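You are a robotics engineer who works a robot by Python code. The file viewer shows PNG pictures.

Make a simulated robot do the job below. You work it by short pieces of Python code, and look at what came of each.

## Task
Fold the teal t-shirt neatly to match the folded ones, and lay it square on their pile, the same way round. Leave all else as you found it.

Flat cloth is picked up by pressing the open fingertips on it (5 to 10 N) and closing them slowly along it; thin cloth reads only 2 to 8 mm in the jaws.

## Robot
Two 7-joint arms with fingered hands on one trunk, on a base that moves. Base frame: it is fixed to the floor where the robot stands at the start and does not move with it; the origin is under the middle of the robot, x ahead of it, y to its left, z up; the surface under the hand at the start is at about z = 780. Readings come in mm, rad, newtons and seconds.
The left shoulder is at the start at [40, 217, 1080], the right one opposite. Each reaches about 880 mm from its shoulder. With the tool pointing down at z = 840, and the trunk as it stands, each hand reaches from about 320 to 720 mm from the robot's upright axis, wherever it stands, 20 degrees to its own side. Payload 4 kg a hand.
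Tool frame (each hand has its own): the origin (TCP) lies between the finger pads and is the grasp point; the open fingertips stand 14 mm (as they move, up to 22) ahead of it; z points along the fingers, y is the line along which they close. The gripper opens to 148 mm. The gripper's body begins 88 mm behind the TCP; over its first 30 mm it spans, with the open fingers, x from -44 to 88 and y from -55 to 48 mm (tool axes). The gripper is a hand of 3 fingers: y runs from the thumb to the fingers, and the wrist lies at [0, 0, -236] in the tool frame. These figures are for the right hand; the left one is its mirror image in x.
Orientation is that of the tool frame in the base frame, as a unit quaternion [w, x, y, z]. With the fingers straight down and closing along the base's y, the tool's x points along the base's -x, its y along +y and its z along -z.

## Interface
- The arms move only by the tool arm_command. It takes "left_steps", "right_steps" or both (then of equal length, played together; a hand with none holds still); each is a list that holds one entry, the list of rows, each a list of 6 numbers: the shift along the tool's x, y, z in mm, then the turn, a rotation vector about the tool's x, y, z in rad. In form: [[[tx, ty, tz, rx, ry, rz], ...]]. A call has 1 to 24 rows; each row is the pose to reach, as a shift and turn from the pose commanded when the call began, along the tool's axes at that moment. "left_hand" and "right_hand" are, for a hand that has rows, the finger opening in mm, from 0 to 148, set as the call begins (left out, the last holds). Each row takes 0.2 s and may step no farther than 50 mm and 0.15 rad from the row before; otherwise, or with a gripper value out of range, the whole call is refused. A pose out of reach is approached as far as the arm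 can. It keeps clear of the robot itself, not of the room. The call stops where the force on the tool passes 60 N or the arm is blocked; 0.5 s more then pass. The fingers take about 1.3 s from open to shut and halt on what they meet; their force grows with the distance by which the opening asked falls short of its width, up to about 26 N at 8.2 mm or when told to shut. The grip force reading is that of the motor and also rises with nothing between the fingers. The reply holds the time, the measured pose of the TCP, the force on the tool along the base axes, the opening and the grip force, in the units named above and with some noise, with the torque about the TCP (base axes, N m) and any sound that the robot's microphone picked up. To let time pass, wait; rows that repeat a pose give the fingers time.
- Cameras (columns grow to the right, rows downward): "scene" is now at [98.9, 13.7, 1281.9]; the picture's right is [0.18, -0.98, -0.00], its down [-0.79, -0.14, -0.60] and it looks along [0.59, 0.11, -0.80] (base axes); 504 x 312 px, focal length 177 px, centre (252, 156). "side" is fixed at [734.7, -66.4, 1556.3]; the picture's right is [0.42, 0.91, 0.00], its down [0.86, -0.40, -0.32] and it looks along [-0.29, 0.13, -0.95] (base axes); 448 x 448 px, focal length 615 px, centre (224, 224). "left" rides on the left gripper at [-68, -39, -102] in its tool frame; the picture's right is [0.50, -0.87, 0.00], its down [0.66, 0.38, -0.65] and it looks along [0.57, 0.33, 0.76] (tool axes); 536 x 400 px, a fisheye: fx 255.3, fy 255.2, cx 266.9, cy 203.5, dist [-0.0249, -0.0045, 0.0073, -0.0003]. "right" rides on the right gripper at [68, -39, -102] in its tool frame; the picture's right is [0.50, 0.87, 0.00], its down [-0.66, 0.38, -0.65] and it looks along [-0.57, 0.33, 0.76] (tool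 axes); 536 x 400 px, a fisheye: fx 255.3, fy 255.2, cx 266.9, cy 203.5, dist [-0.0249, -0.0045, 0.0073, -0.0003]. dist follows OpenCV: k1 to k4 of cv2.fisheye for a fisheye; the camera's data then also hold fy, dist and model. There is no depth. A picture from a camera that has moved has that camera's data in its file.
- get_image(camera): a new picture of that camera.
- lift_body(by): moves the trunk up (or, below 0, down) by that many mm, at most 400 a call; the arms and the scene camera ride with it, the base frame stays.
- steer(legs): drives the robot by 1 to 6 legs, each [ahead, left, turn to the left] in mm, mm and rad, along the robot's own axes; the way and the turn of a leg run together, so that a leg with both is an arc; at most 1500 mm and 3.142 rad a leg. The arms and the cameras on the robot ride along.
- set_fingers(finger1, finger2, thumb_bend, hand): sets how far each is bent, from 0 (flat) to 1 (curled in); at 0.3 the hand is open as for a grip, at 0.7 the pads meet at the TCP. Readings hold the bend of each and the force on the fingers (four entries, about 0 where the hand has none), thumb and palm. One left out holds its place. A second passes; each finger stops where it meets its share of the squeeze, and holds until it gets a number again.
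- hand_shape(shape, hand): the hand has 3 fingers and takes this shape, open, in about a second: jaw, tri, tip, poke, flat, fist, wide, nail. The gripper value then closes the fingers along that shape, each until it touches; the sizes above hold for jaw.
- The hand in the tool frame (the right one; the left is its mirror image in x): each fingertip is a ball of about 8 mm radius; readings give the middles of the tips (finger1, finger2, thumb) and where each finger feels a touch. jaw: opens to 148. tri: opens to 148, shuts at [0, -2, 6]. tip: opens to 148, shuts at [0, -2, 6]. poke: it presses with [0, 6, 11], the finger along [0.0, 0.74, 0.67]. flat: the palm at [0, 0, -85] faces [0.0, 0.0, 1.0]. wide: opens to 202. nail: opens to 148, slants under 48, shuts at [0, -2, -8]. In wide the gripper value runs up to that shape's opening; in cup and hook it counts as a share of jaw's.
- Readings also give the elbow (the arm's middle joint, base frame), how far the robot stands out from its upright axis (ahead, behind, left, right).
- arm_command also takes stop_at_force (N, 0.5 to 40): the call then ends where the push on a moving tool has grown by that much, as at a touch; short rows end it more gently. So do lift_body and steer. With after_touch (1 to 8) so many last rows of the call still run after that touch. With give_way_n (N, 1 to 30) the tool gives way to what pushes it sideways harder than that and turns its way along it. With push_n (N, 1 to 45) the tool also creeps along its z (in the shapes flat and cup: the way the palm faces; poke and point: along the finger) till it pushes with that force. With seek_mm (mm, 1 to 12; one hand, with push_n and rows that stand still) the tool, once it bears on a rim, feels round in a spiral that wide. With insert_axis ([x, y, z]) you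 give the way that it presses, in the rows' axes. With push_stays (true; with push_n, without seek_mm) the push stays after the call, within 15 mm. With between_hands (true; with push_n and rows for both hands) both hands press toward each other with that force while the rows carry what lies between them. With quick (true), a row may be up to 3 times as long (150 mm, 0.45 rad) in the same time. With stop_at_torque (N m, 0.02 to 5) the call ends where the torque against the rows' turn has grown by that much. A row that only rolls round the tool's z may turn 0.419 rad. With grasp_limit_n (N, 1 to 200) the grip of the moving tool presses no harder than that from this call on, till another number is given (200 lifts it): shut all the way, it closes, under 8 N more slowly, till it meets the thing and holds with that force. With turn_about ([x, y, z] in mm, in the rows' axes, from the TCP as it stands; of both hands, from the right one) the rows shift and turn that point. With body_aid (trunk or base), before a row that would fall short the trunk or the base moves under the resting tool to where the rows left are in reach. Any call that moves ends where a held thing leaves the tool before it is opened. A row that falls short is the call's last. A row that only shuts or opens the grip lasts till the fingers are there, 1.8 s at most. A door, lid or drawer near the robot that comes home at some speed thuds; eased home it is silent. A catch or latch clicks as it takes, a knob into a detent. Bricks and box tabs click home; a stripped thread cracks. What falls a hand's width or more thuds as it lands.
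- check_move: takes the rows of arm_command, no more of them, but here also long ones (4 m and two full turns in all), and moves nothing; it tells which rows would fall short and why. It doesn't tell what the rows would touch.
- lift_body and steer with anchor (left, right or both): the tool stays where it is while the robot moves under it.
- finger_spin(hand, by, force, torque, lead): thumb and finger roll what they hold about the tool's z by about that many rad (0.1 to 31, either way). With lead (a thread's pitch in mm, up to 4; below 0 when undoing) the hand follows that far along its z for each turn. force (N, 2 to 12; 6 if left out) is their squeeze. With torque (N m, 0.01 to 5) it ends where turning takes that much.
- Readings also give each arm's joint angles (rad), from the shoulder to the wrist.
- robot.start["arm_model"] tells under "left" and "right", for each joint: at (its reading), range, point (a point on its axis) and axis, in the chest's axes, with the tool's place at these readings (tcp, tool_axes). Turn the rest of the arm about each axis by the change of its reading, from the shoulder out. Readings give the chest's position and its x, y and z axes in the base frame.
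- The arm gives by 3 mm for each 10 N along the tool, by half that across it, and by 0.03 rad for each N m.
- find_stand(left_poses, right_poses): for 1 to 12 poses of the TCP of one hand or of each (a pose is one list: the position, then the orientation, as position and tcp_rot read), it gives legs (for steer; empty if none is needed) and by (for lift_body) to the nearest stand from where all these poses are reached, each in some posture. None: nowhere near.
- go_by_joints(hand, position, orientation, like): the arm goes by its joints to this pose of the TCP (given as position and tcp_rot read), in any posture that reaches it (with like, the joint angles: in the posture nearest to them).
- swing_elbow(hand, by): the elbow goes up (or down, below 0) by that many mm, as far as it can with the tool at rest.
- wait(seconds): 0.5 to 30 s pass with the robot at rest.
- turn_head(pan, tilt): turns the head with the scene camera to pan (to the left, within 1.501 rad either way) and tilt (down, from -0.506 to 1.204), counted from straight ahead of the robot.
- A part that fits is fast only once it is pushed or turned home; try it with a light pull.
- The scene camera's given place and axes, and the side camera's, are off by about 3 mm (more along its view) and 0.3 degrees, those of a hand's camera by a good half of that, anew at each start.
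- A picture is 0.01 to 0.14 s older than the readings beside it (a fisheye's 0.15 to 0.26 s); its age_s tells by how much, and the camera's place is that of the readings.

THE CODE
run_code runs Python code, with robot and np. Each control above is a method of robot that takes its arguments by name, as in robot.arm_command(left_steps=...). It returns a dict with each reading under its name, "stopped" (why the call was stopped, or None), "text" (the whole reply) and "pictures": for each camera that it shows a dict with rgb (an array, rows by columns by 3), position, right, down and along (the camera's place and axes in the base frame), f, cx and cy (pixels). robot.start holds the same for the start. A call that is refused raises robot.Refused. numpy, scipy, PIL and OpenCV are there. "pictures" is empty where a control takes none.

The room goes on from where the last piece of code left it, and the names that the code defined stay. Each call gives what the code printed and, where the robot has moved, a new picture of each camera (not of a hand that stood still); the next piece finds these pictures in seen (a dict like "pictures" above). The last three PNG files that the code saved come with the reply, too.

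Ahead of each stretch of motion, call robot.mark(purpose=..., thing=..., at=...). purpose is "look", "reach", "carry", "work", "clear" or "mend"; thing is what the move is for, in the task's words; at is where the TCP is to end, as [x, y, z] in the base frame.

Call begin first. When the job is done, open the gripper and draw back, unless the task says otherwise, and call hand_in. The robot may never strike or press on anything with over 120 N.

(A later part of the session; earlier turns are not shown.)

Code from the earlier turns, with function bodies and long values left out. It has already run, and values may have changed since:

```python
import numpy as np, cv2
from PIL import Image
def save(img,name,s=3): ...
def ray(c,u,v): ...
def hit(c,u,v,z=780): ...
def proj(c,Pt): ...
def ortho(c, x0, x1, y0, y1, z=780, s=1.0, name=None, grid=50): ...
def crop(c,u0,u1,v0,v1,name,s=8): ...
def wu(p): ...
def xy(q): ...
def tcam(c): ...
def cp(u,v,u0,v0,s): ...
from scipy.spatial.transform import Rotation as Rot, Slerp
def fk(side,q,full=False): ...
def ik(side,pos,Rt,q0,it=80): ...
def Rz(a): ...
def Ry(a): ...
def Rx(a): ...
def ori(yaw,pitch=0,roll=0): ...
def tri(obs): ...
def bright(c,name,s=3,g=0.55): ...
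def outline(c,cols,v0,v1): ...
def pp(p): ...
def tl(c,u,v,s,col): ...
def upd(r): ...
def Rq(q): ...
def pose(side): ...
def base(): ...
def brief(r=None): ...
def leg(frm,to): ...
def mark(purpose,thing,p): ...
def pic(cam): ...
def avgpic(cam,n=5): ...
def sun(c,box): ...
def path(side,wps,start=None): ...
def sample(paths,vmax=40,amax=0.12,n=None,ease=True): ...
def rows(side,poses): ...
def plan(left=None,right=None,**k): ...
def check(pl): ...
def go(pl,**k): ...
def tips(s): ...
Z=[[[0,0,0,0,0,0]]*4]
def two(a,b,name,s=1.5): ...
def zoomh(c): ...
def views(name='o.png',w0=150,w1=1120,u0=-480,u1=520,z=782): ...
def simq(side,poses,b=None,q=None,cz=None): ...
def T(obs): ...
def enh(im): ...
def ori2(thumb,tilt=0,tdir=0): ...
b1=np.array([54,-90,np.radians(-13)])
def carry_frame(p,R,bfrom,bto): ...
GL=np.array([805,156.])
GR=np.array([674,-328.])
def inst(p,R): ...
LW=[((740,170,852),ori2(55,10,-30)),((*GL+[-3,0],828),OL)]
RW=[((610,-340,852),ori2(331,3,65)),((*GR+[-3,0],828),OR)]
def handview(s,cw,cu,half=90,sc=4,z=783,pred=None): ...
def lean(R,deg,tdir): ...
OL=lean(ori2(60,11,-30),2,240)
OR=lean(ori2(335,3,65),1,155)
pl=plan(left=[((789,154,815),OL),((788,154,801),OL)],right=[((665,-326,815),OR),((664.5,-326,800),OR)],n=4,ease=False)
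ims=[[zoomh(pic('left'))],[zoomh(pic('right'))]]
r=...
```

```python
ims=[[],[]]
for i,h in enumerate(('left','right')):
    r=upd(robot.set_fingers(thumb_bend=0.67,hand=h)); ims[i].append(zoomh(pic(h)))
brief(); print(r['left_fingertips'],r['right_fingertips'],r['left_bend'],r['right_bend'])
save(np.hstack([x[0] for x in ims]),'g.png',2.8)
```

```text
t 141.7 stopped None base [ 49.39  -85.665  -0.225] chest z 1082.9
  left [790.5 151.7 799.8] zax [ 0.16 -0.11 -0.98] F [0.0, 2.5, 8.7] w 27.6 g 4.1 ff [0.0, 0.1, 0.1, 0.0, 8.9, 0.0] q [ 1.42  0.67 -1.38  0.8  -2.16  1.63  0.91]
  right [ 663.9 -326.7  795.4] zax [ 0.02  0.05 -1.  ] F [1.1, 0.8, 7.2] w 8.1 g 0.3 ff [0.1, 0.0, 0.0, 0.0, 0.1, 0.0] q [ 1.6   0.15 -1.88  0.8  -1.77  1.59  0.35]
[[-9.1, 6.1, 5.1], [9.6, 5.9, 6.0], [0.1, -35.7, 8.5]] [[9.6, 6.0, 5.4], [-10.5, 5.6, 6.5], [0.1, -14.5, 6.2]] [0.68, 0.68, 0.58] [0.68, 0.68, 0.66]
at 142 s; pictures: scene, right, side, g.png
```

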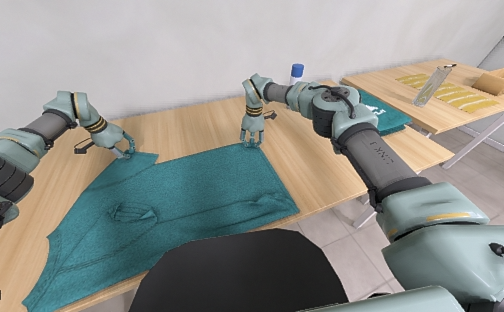

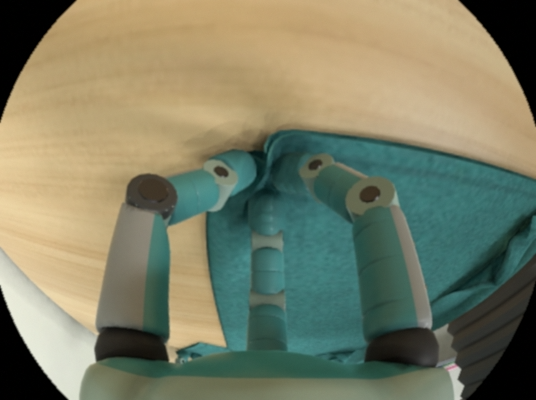

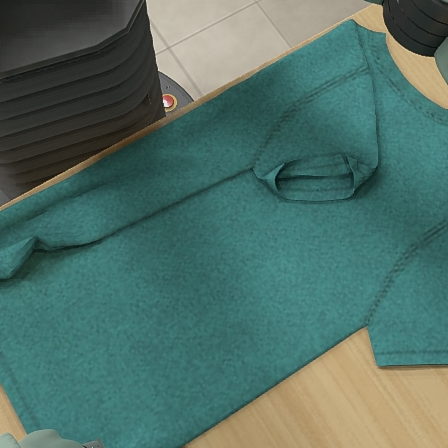

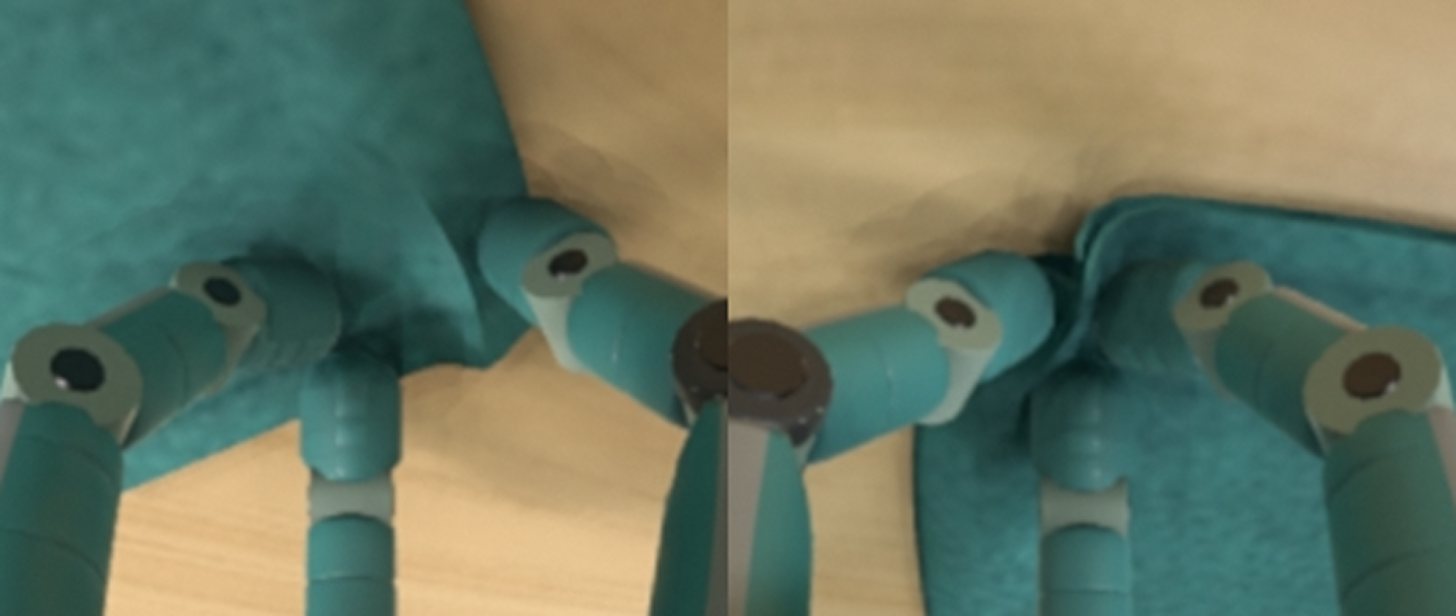

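```python
pL,RL=pose('left')
pl=plan(left=[(pL+[0,0,-1.5],lean(RL,3.5,60))],n=2,ease=False)
pl['left']+=pl['left'][-1:]
r=go(pl,push_n=4); print(r['left_fingertips'],tips('left').round(1))
r=upd(robot.set_fingers(thumb_bend=0.67,hand='left')); brief(); print(r['left_fingertips'],tips('left').round(1))
save(zoomh(pic('left')),'g.png',2.8)
```

```text
t 143.0 stopped None base [ 49.39  -85.665  -0.225] chest z 1082.9
  left [790.2 150.8 797.6] zax [ 0.18 -0.07 -0.98] F [1.2, 0.8, 4.4] w 24.7 g 1.2 ff [0.1, 0.1, 0.1, 0.1, 2.9, 0.0] q [ 1.41  0.69 -1.4   0.88 -2.21  1.62  0.98]
  right [ 664.  -326.7  795.3] zax [ 0.02  0.05 -1.  ] F [0.0, -1.0, 7.7] w 7.5 g 0.0 ff [0.0, 0.0, 0.0, 0.0, 0.1, 0.0] q [ 1.6   0.15 -1.88  0.8  -1.76  1.59  0.35]
  >> ["left joints allow a turn about the tool's z of: [4.014, -2.269]"]
[[-8.5, 5.1, 4.7], [9.6, 5.9, 6.0], [-0.1, -33.0, 9.9]] [[781.3 150.2 791.2]
 [796.5 140.6 793.4]
 [808.1 178.9 788.8]]
t 143.9 stopped None base [ 49.39  -85.665  -0.225] chest z 1082.9
  left [788.2 152.2 795.7] zax [ 0.18 -0.07 -0.98] F [-0.3, -0.2, 3.1] w 11.5 g 0.0 ff [0.1, 0.0, 0.0, 0.0, 0.0, 0.0] q [ 1.41  0.69 -1.39  0.88 -2.2   1.62  0.98]
  right [ 664.  -326.7  795.3] zax [ 0.02  0.05 -1.  ] F [0.4, -0.8, 8.3] w 7.5 g 0.1 ff [0.0, 0.1, 0.1, 0.0, 0.0, 0.0] q [ 1.6   0.15 -1.88  0.8  -1.76  1.59  0.35]
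[[-8.0, 5.0, 4.3], [9.6, 5.9, 6.0], [0.6, -20.3, 6.5]] [[779.7 151.4 789.9]
 [794.6 141.9 791.5]
 [799.9 169.1 789.9]]
at 144 s; pictures: scene, left, side, g.png
```

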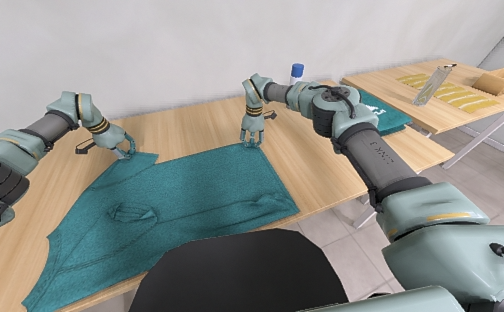

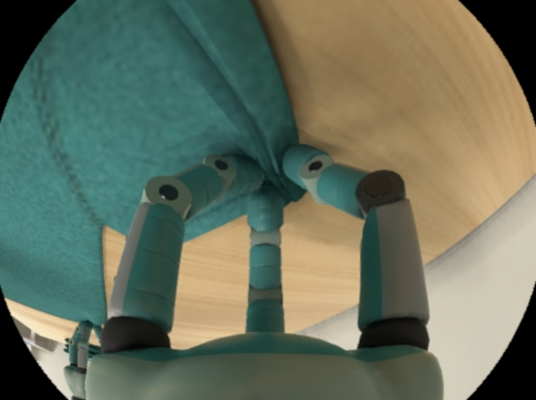

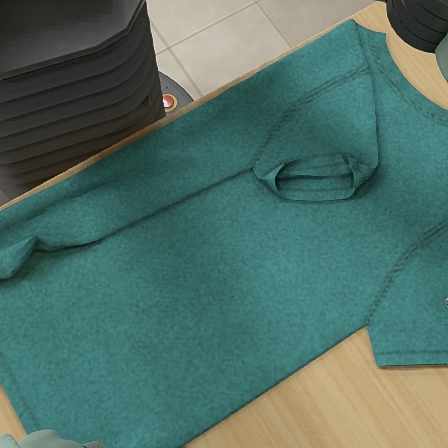

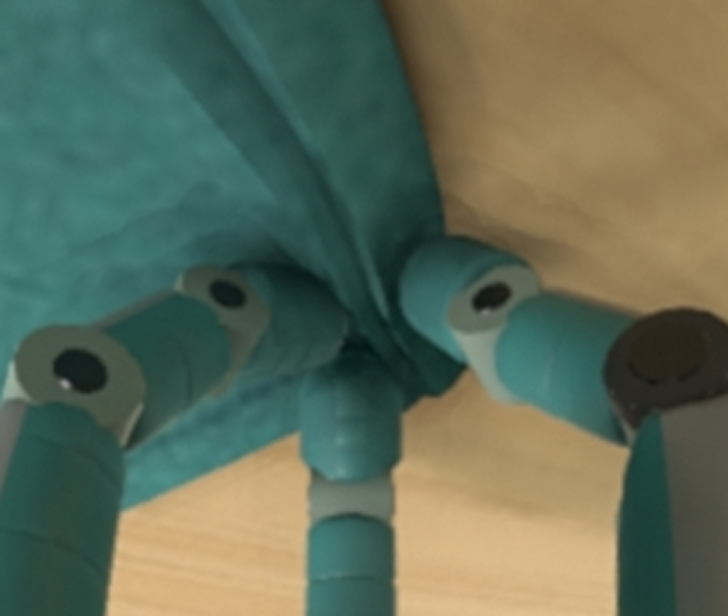

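```python
Z3=[[[0]*6]*3]
r=upd(robot.arm_command(left_steps=Z3,right_steps=Z3,left_hand=0,right_hand=0,grasp_limit_n=15)); brief(); print(r['left_fingertips'],r['right_fingertips'])
L1=pic('left');R1=pic('right')
mark('work','teal t-shirt (fold the far side in)',[430,160,815])
pL,RL=pose('left');pR,RR=pose('right')
pl=plan(left=[(pL+[-5,-2,32],RL)],right=[(pR+[-5,0,20],RR)],n=4,ease=False); r=go(pl)
L2=pic('left');R2=pic('right')
save(np.vstack([np.hstack([zoomh(L1),zoomh(R1)]),np.hstack([zoomh(L2),zoomh(R2)])]),'g.png',2.4)
```

```text
t 145.2 stopped None base [ 49.403 -85.566  -0.225] chest z 1082.9
  left [788.2 152.3 796.2] zax [ 0.18 -0.07 -0.98] F [-1.0, -0.1, 4.2] w 0.0 g 15.0 ff [0.0, 0.0, 0.0, 0.1, 0.1, 0.1] q [ 1.41  0.69 -1.39  0.88 -2.2   1.62  0.98]
  right [ 663.2 -326.4  796.9] zax [ 0.01  0.05 -1.  ] F [-1.3, 0.3, 8.1] w 2.5 g 14.9 ff [0.0, 0.0, 0.0, 0.1, 0.0, 0.0] q [ 1.6   0.15 -1.88  0.8  -1.76  1.59  0.35]
  >> ["left joints allow a turn about the tool's z of: [4.014, -2.269]", "right joints allow a turn about the tool's z of: [2.618, -3.316]"]
[[-5.1, 4.5, 6.4], [5.2, 3.3, 7.0], [-0.3, -12.7, 7.7]] [[4.2, 3.0, 5.6], [-6.1, 3.3, 6.1], [-0.4, -13.6, 5.6]]
t 147.1 stopped None base [ 49.39  -85.665  -0.225] chest z 1082.6
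  left [783.2 149.6 827.8] zax [ 0.18 -0.07 -0.98] F [0.9, -0.7, 0.1] w 0.0 g 14.8 ff [0.1, 0.0, 0.1, 0.1, 0.0, 0.0] q [ 1.47  0.72 -1.41  0.96 -2.21  1.69  1.  ]
  right [ 660.4 -326.7  812.8] zax [ 0.01  0.05 -1.  ] F [0.4, 0.3, 0.1] w 2.4 g 15.2 ff [0.0, 0.0, 0.1, 0.1, 0.0, 0.0] q [ 1.63  0.18 -1.88  0.87 -1.76  1.61  0.38]
  >> ["left joints allow a turn about the tool's z of: [4.014, -2.269]", "right joints allow a turn about the tool's z of: [2.618, -3.316]"]
at 147 s; pictures: scene, right, left, side, g.png
```

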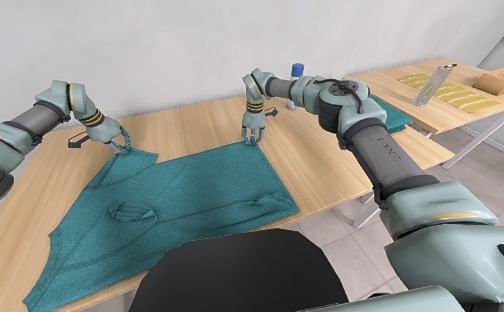

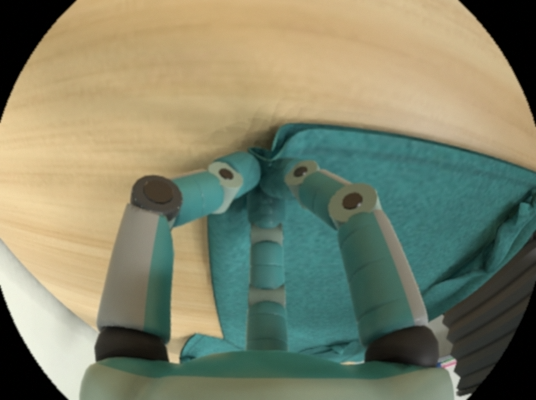

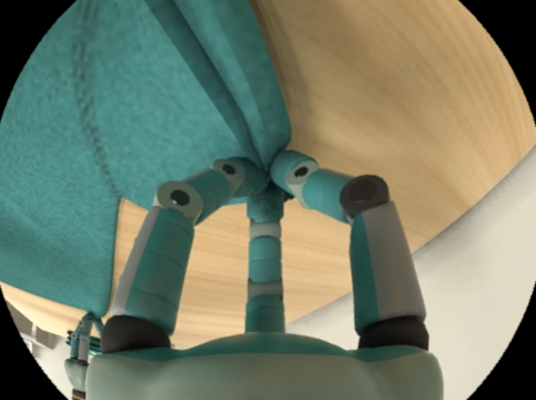

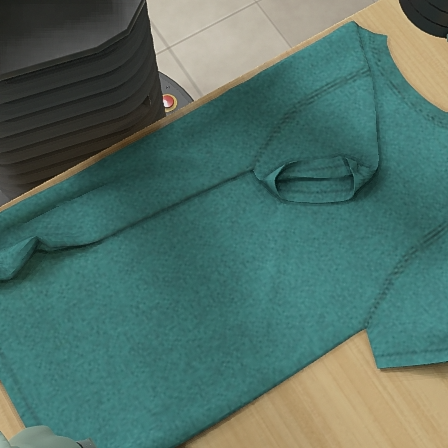

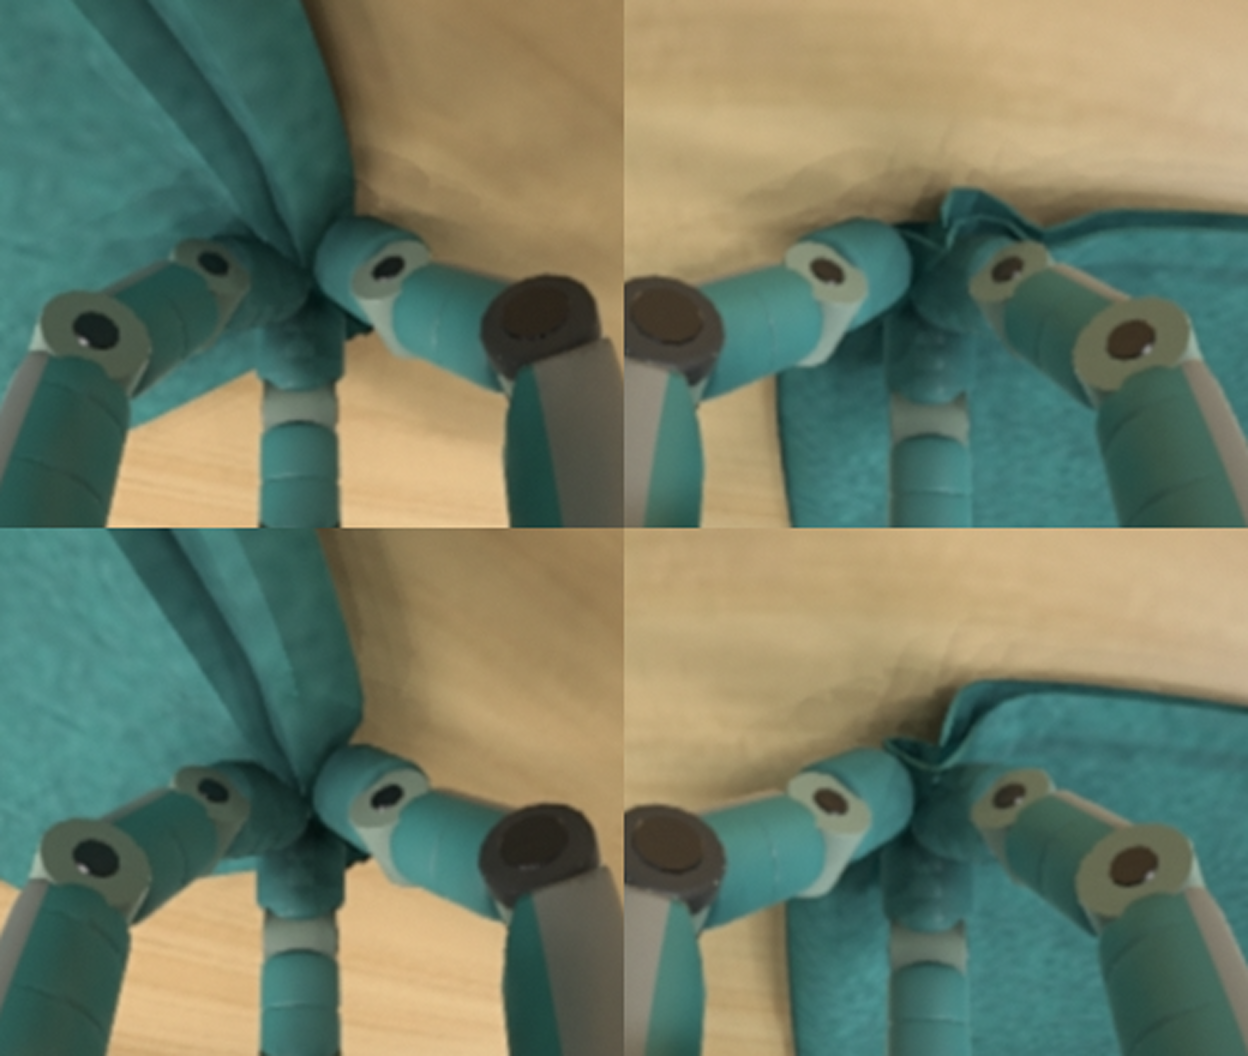

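```python
LW=[((758,152,884),ori(150,18)),((703,156,934),ori(150,27)),((640,158,951),ori(150,34))]
RW=[((650,-326,826),ori(65,12)),((633,-326,836),ori(65,26)),((616,-326,840),ori(65,38))]
pl=plan(left=LW,right=RW,vmax=30,amax=0.11); check(pl); r=go(pl)
b2=np.array([-30,-210,np.radians(-15)])
LW2=[((580,159,947),ori(150,38)),((522,160,920),ori(150,38)),((480,161,872),ori(150,36)),((463,162,830),ori(150,34))]
RW2=[((602,-326,839),ori(65,46)),((592,-326,834),ori(65,48)),((585,-326,827),ori(65,48)),((581,-326,820),ori(65,48))]
pl2=plan(left=LW2,right=RW2,vmax=28)
for s in pl2:
    for q,e,a in simq(s,pl2[s],b=b2)[::3]: print(s,q.round(2),round(e,1),round(a,3))
```

```text
9 rows: every row is in reach
left fingertips at the last pose, as now bent (base frame): [[614.0, 237.0, 941.0], [623.0, 234.0, 946.0], [623.0, 250.0, 947.0]]
right fingertips at the last pose, as now bent (base frame): [[652.0, -247.0, 832.0], [653.0, -237.0, 834.0], [665.0, -248.0, 842.0]]
t 150.2 stopped None base [ 49.39  -85.665  -0.225] chest z 1082.3
  left [640.5 155.3 951.3] zax [ 0.56  0.   -0.83] F [0.4, 0.0, -0.3] w 0.0 g 15.4 ff [0.1, 0.1, 0.1, 0.0, 0.0, 0.1] q [ 1.6   1.19 -1.37  2.13 -2.57  1.83  1.61]
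  right [ 614.3 -325.7  839.3] zax [ 0.61  0.   -0.79] F [-0.2, 0.4, -0.1] w 2.4 g 15.3 ff [0.0, 0.0, 0.0, 0.0, 0.1, 0.0] q [ 1.66  0.57 -1.88  1.91 -2.61  1.25  1.46]
  >> ["left joints allow a turn about the tool's z of: [5.061, -1.745]", "right joints allow a turn about the tool's z of: [1.92, -5.061]"]
left [ 1.54  1.33 -1.33  1.71 -2.36  1.54  1.26] 0.0 0.0
left [ 1.49  1.52 -1.33  2.02 -2.4   1.47  1.44] 0.0 0.0
left [ 1.41  1.67 -1.41  2.24 -2.45  1.35  1.61] 0.0 0.0
left [ 1.33  1.72 -1.56  2.3  -2.55  1.21  1.77] 0.0 0.0
right [ 1.6   0.13 -1.83  1.42 -2.51  1.22  1.39] 0.2 0.0
right [ 1.58  0.17 -1.87  1.59 -2.76  1.25  1.59] 0.0 0.0
right [ 1.61  0.17 -1.94  1.64 -2.82  1.25  1.7 ] 0.0 0.0
right [ 1.62  0.16 -1.99  1.66 -2.83  1.23  1.77] 0.0 0.0
at 150 s; pictures: scene, right, left, side
```

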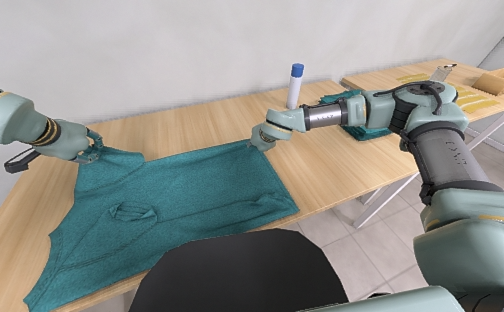

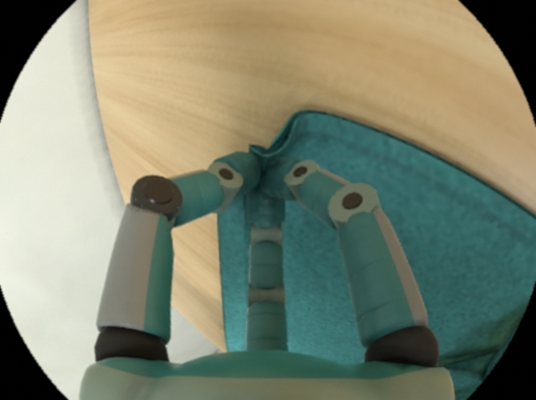

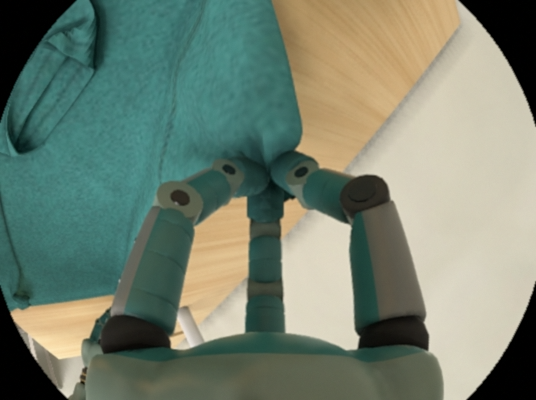

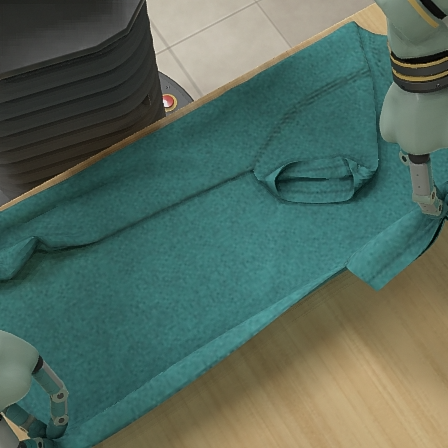

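```python
r=upd(robot.steer(legs=[leg(base(),b2)],anchor='both')); brief()
LW2=[((580,159,947),ori(150,38)),((524,160,922),ori(150,38)),((484,161,876),ori(150,36)),((468,162,834),ori(150,34))]
RW2=[((602,-326,839),ori(65,43)),((593,-326,834),ori(65,45)),((587,-326,828),ori(65,45)),((583,-326,821),ori(65,45))]
pl=plan(left=LW2,right=RW2,vmax=26); check(pl)
if not r['stopped']: r=go(pl)
S,D=views(w0=250,w1=850)
```

```text
t 153.8 stopped None base [ -27.579 -214.938   -0.264] chest z 1083.5
  left [642.6 160.3 950. ] zax [ 0.56 -0.   -0.83] F [0.4, -0.8, -0.5] w 0.0 g 15.3 ff [0.1, 0.1, 0.0, 0.0, 0.0, 0.0] q [ 1.52  1.34 -1.3   1.7  -2.36  1.55  1.22]
  right [ 614.1 -323.   838.1] zax [ 0.61 -0.   -0.79] F [-0.8, -0.5, 0.0] w 2.4 g 14.7 ff [0.0, 0.0, 0.0, 0.0, 0.0, 0.0] q [ 1.62  0.13 -1.84  1.45 -2.49  1.24  1.4 ]
11 rows: every row is in reach
left fingertips at the last pose, as now bent (base frame): [[440.0, 220.0, 825.0], [449.0, 216.0, 830.0], [449.0, 232.0, 831.0]]
right fingertips at the last pose, as now bent (base frame): [[622.0, -250.0, 814.0], [623.0, -241.0, 817.0], [633.0, -252.0, 826.0]]
t 157.7 stopped None base [ -27.566 -214.839   -0.264] chest z 1082.0
  left [466.8 161.3 832.1] zax [ 0.56  0.   -0.83] F [-0.1, 0.2, -0.1] w 0.0 g 14.9 ff [0.1, 0.1, 0.1, 0.0, 0.1, 0.0] q [ 1.26  1.74 -1.51  2.33 -2.56  1.19  1.79]
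  right [ 582.3 -326.6  821.4] zax [ 0.7   0.   -0.71] F [-0.6, 0.2, 0.0] w 2.4 g 14.7 ff [0.1, 0.0, 0.0, 0.0, 0.1, 0.0] q [ 1.58  0.19 -1.89  1.68 -2.8   1.3   1.64]
  >> ["left joints allow a turn about the tool's z of: [5.76, -1.222]", "right joints allow a turn about the tool's z of: [1.396, -5.411]"]
at 158 s; pictures: scene, right, left, side, o.png, side_o.png
```

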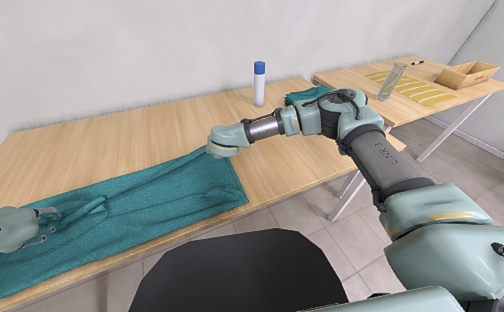

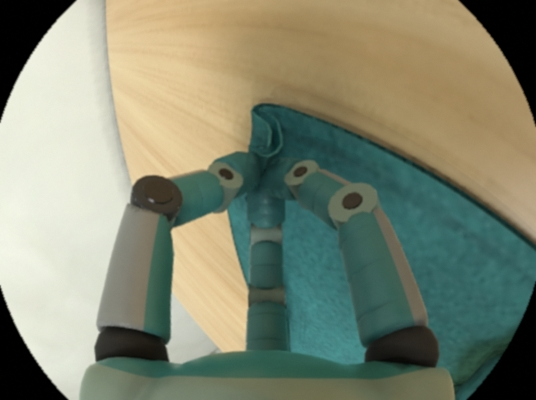

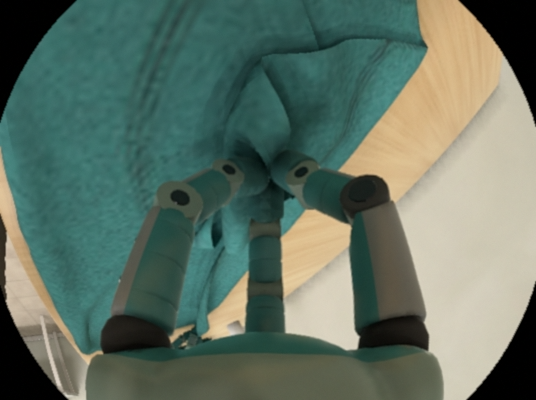

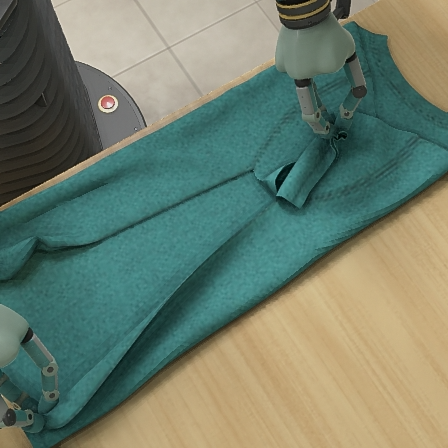

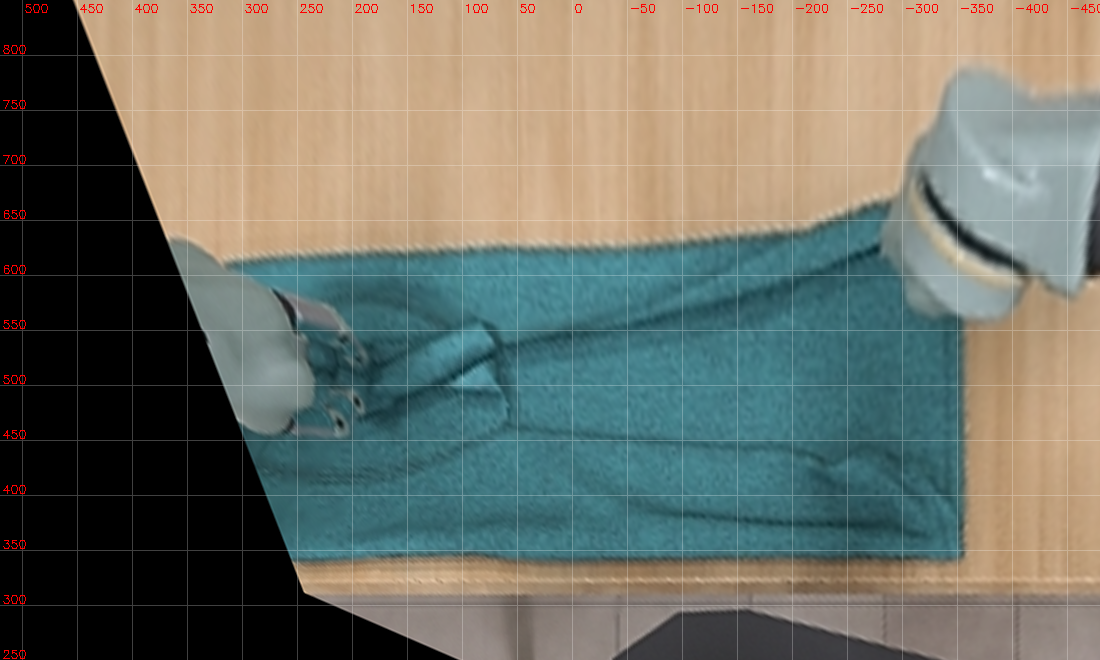

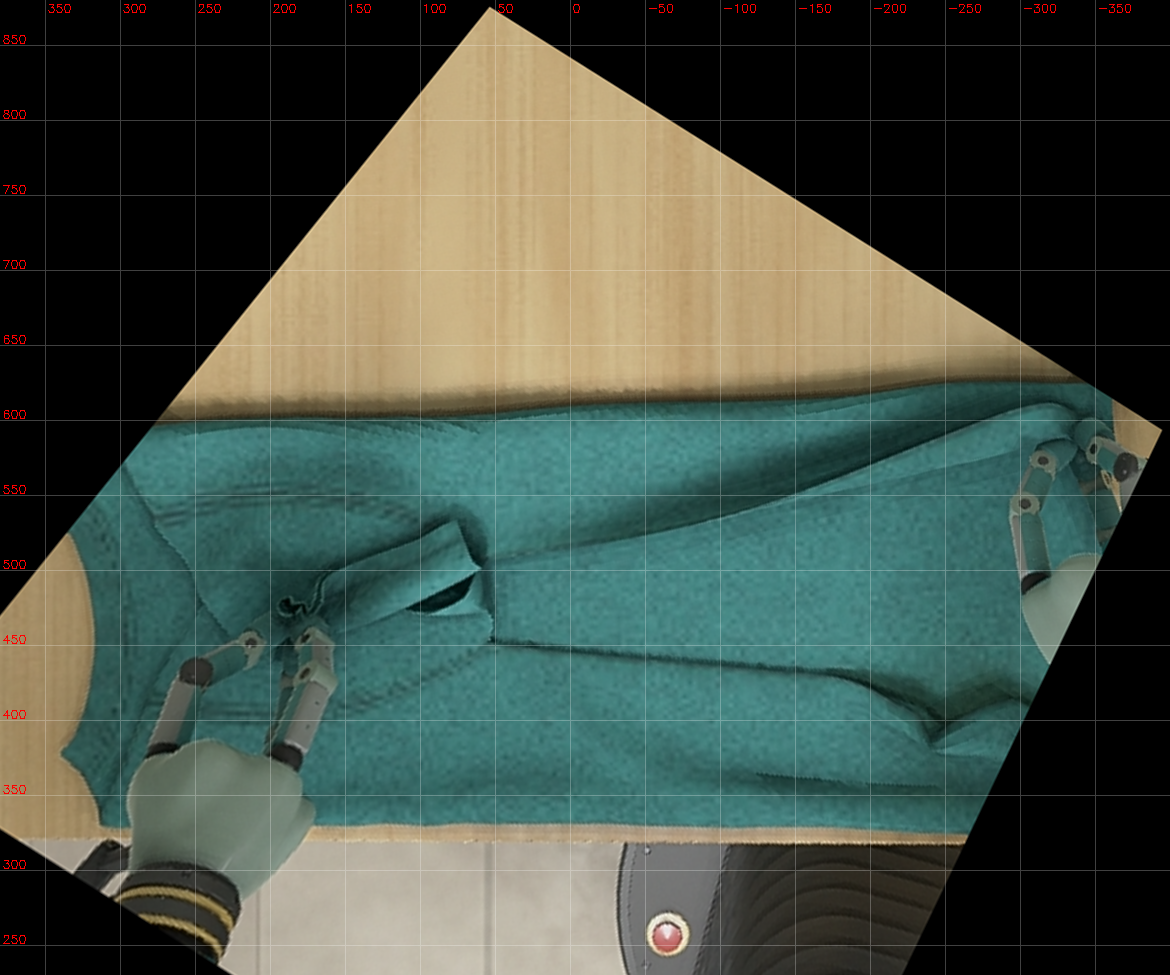

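```python
pl=plan(left=[((465,161,828),ori(150,35)),((464,160,823),ori(150,35))],right=[((562,-329,822),ori(65,42)),((542,-331,817),ori(65,39))],vmax=10); check(pl)
r=go(pl)
def sideview(name='side_o.png',z=786):
    D=pic('side'); ortho(tcam(D),280,680,-420,400,z=z,s=1.8,name=name); return D
D=sideview()
```

```text
7 rows: every row is in reach
left fingertips at the last pose, as now bent (base frame): [[438.0, 218.0, 816.0], [447.0, 215.0, 821.0], [447.0, 231.0, 822.0]]
right fingertips at the last pose, as now bent (base frame): [[581.0, -260.0, 810.0], [584.0, -250.0, 812.0], [594.0, -261.0, 820.0]]
t 159.7 stopped None base [ -27.566 -214.839   -0.264] chest z 1082.0
  left [463.5 161.1 824.3] zax [ 0.57 -0.   -0.82] F [0.0, 0.9, 0.0] w 0.0 g 15.2 ff [0.1, 0.1, 0.0, 0.1, 0.0, 0.1] q [ 1.24  1.74 -1.54  2.34 -2.62  1.14  1.86]
  right [ 541.6 -330.2  818.4] zax [ 0.63  0.   -0.77] F [-0.3, 1.1, -0.5] w 2.4 g 14.8 ff [0.1, 0.0, 0.1, 0.0, 0.0, 0.0] q [ 1.61  0.23 -1.89  1.8  -2.73  1.38  1.62]
  >> ["left joints allow a turn about the tool's z of: [5.585, -1.222]", "right joints allow a turn about the tool's z of: [1.571, -5.411]"]
at 160 s; pictures: scene, right, left, side, side_o.png
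```

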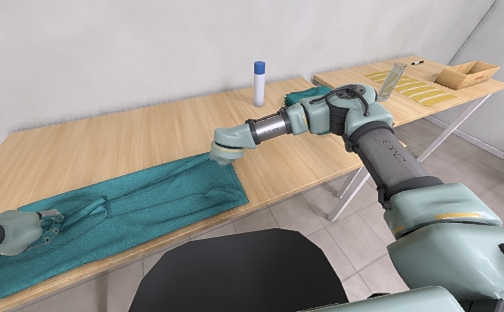

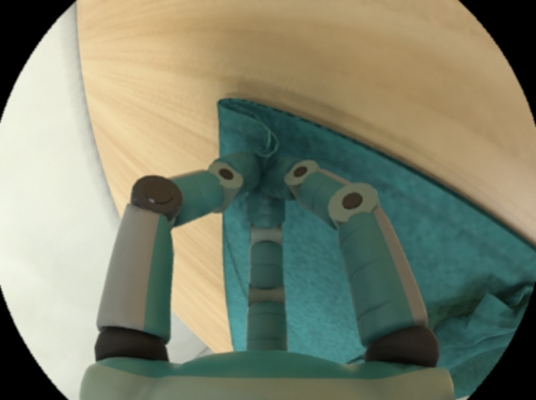

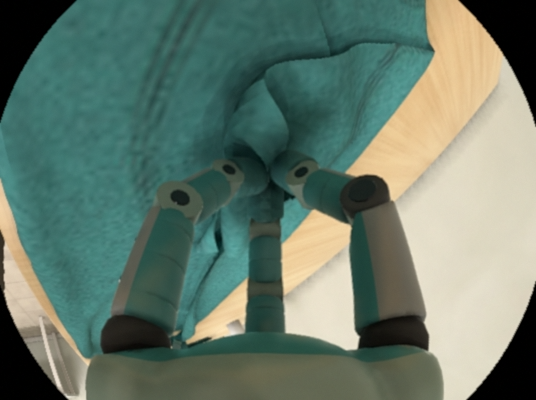

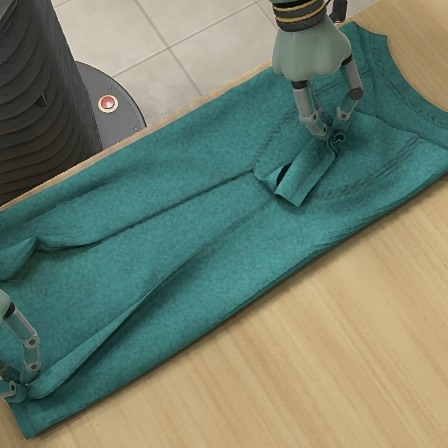

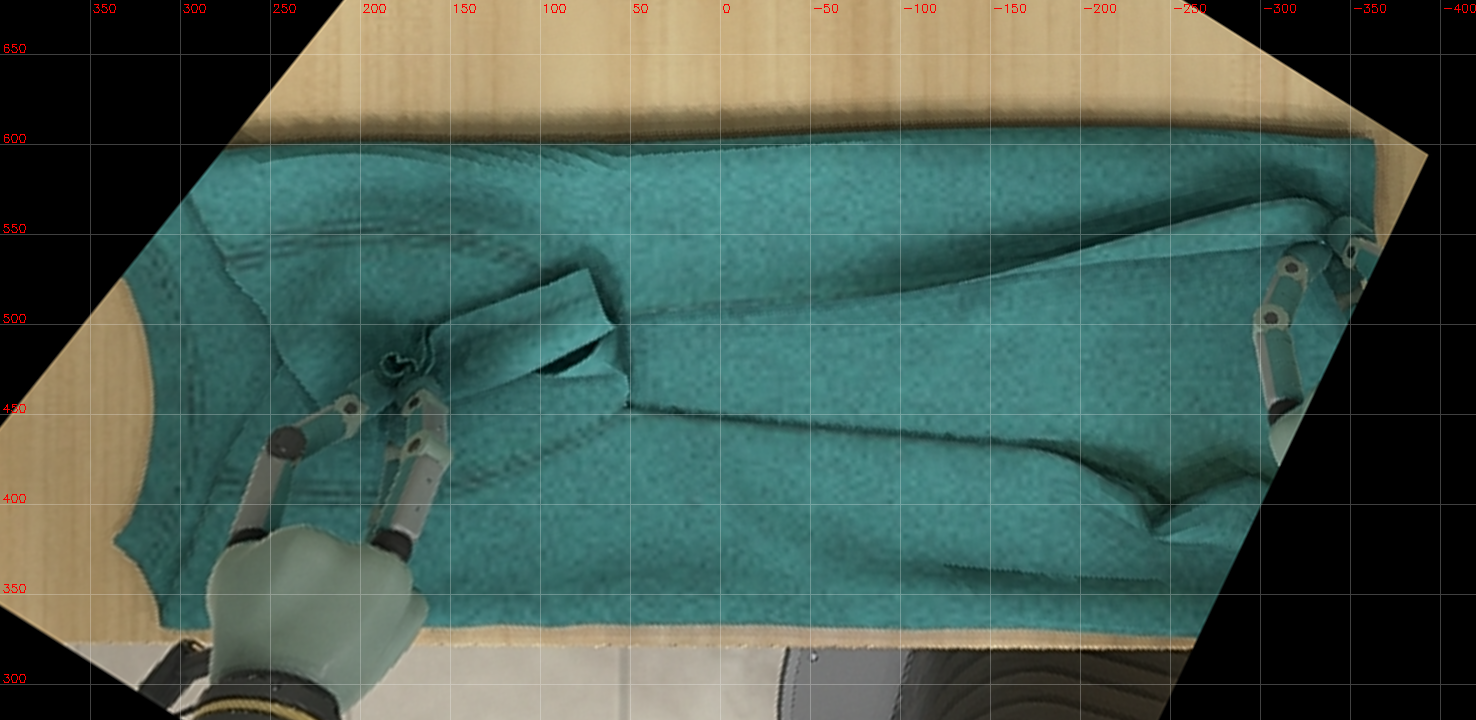

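```python
mark('clear','teal t-shirt (far flap)',[385,160,855])
LW=[((450,160,823),ori(150,22)),((420,160,819),ori(150,8)),((392,162,820),ori(150,0)),((378,162,850),ori(148,0))]
RW=[((528,-334,813),ori(65,24)),((502,-340,808),ori(65,8)),((474,-346,808),ori(63,0)),((462,-348,845),ori(58,0))]
pl=plan(left=LW,right=RW,vmax=16,amax=0.1)
for s in pl: pl[s]=[pose(s)]*3+pl[s]
check(pl)
r=go(pl,left_hand=24,right_hand=22)
D=sideview()
```

```text
15 rows: every row is in reach
left fingertips at the last pose, as now bent (base frame): [[348.0, 208.0, 844.0], [358.0, 204.0, 843.0], [359.0, 220.0, 843.0]]
right fingertips at the last pose, as now bent (base frame): [[500.0, -287.0, 838.0], [504.0, -278.0, 838.0], [516.0, -290.0, 838.0]]
t 164.7 stopped None base [ -27.566 -214.839   -0.264] chest z 1081.6
  left [379.3 160.5 849. ] zax [ 0.  0. -1.] F [-0.8, -0.8, 0.4] w 23.1 g 0.0 ff [0.0, 0.0, 0.0, 0.0, 0.0, 0.0] q [ 1.33  1.65 -1.33  2.21 -2.17  1.9   1.22]
  right [ 463.1 -347.5  842.1] zax [-0.  0. -1.] F [-0.5, 0.2, 0.6] w 23.4 g 0.1 ff [0.1, 0.1, 0.1, 0.0, 0.1, 0.0] q [ 1.72  0.2  -1.81  1.52 -1.9   1.64  1.1 ]
  >> ["left joints allow a turn about the tool's z of: [4.189, -1.745]", "right joints allow a turn about the tool's z of: [2.443, -4.014]"]
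at 165 s; pictures: scene, right, left, side, side_o.png
```

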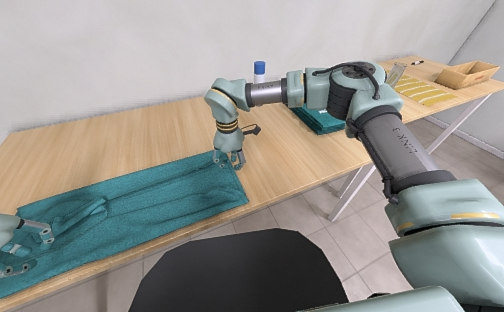

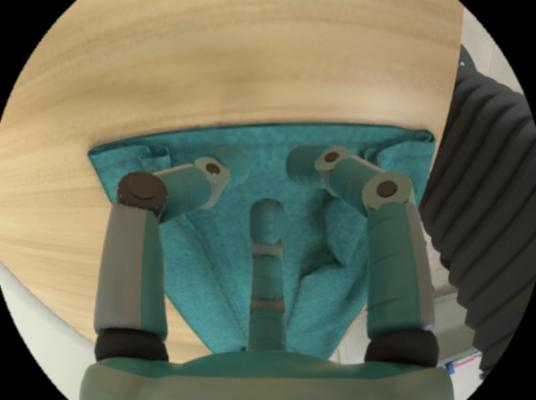

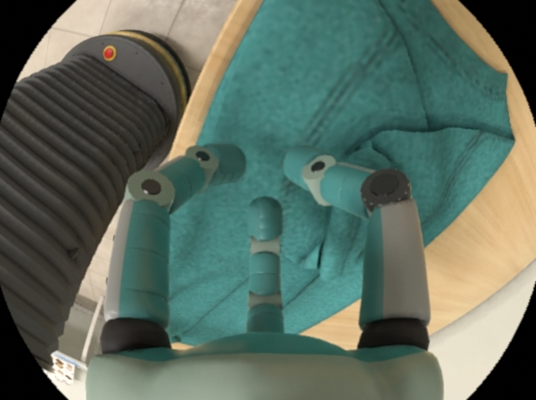

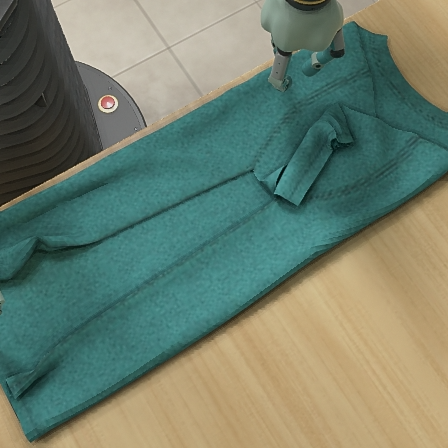

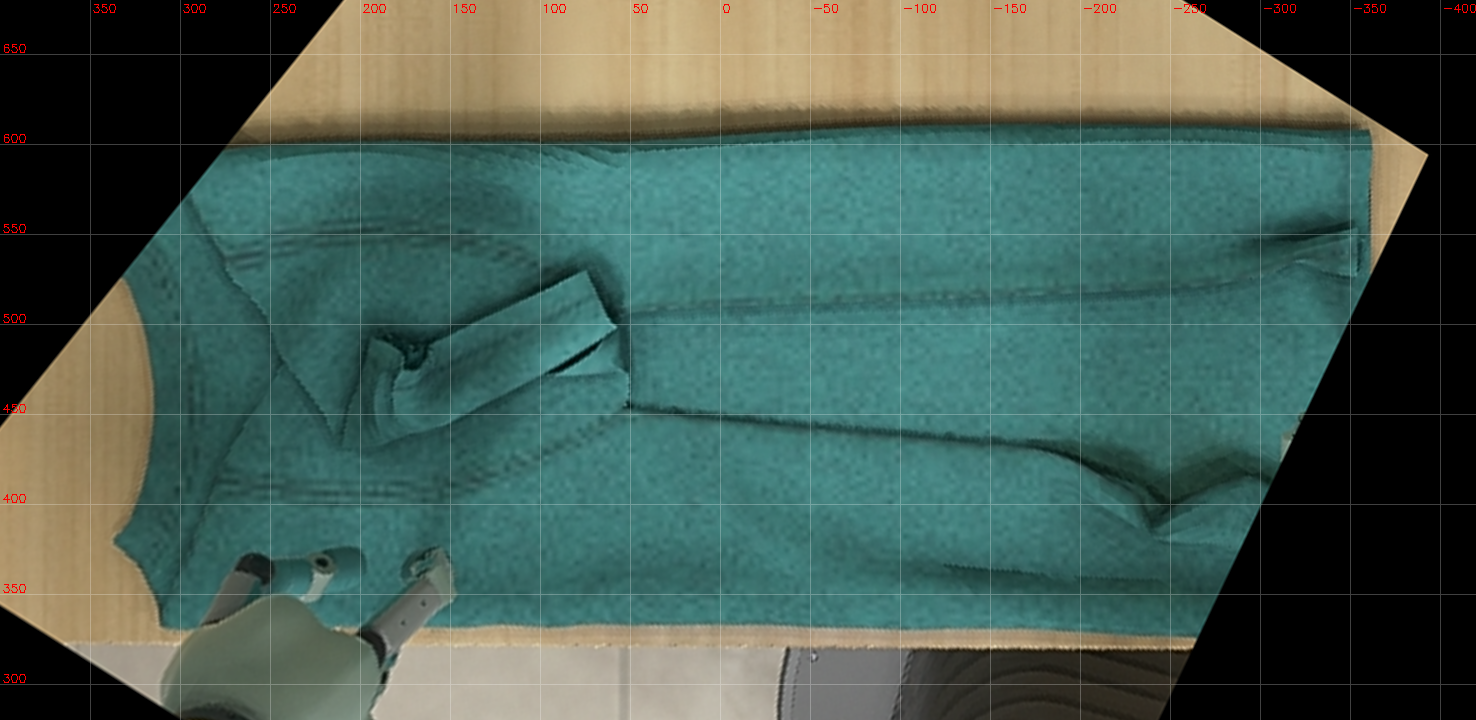

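```python
D=avgpic('side',4); S=avgpic('scene',4); L=avgpic('left',3); Rr=avgpic('right',3)
save(enh(np.asarray(D['rgb'])[90:220,245:385]),'c.png',7)
save(enh(np.asarray(S['rgb'])[185:245,40:125]),'c2.png',12)
save(enh(np.asarray(L['rgb'])[110:310,280:480]),'c3.png',5)
```

```text
at 165 s; pictures: c.png, c2.png, c3.png
```

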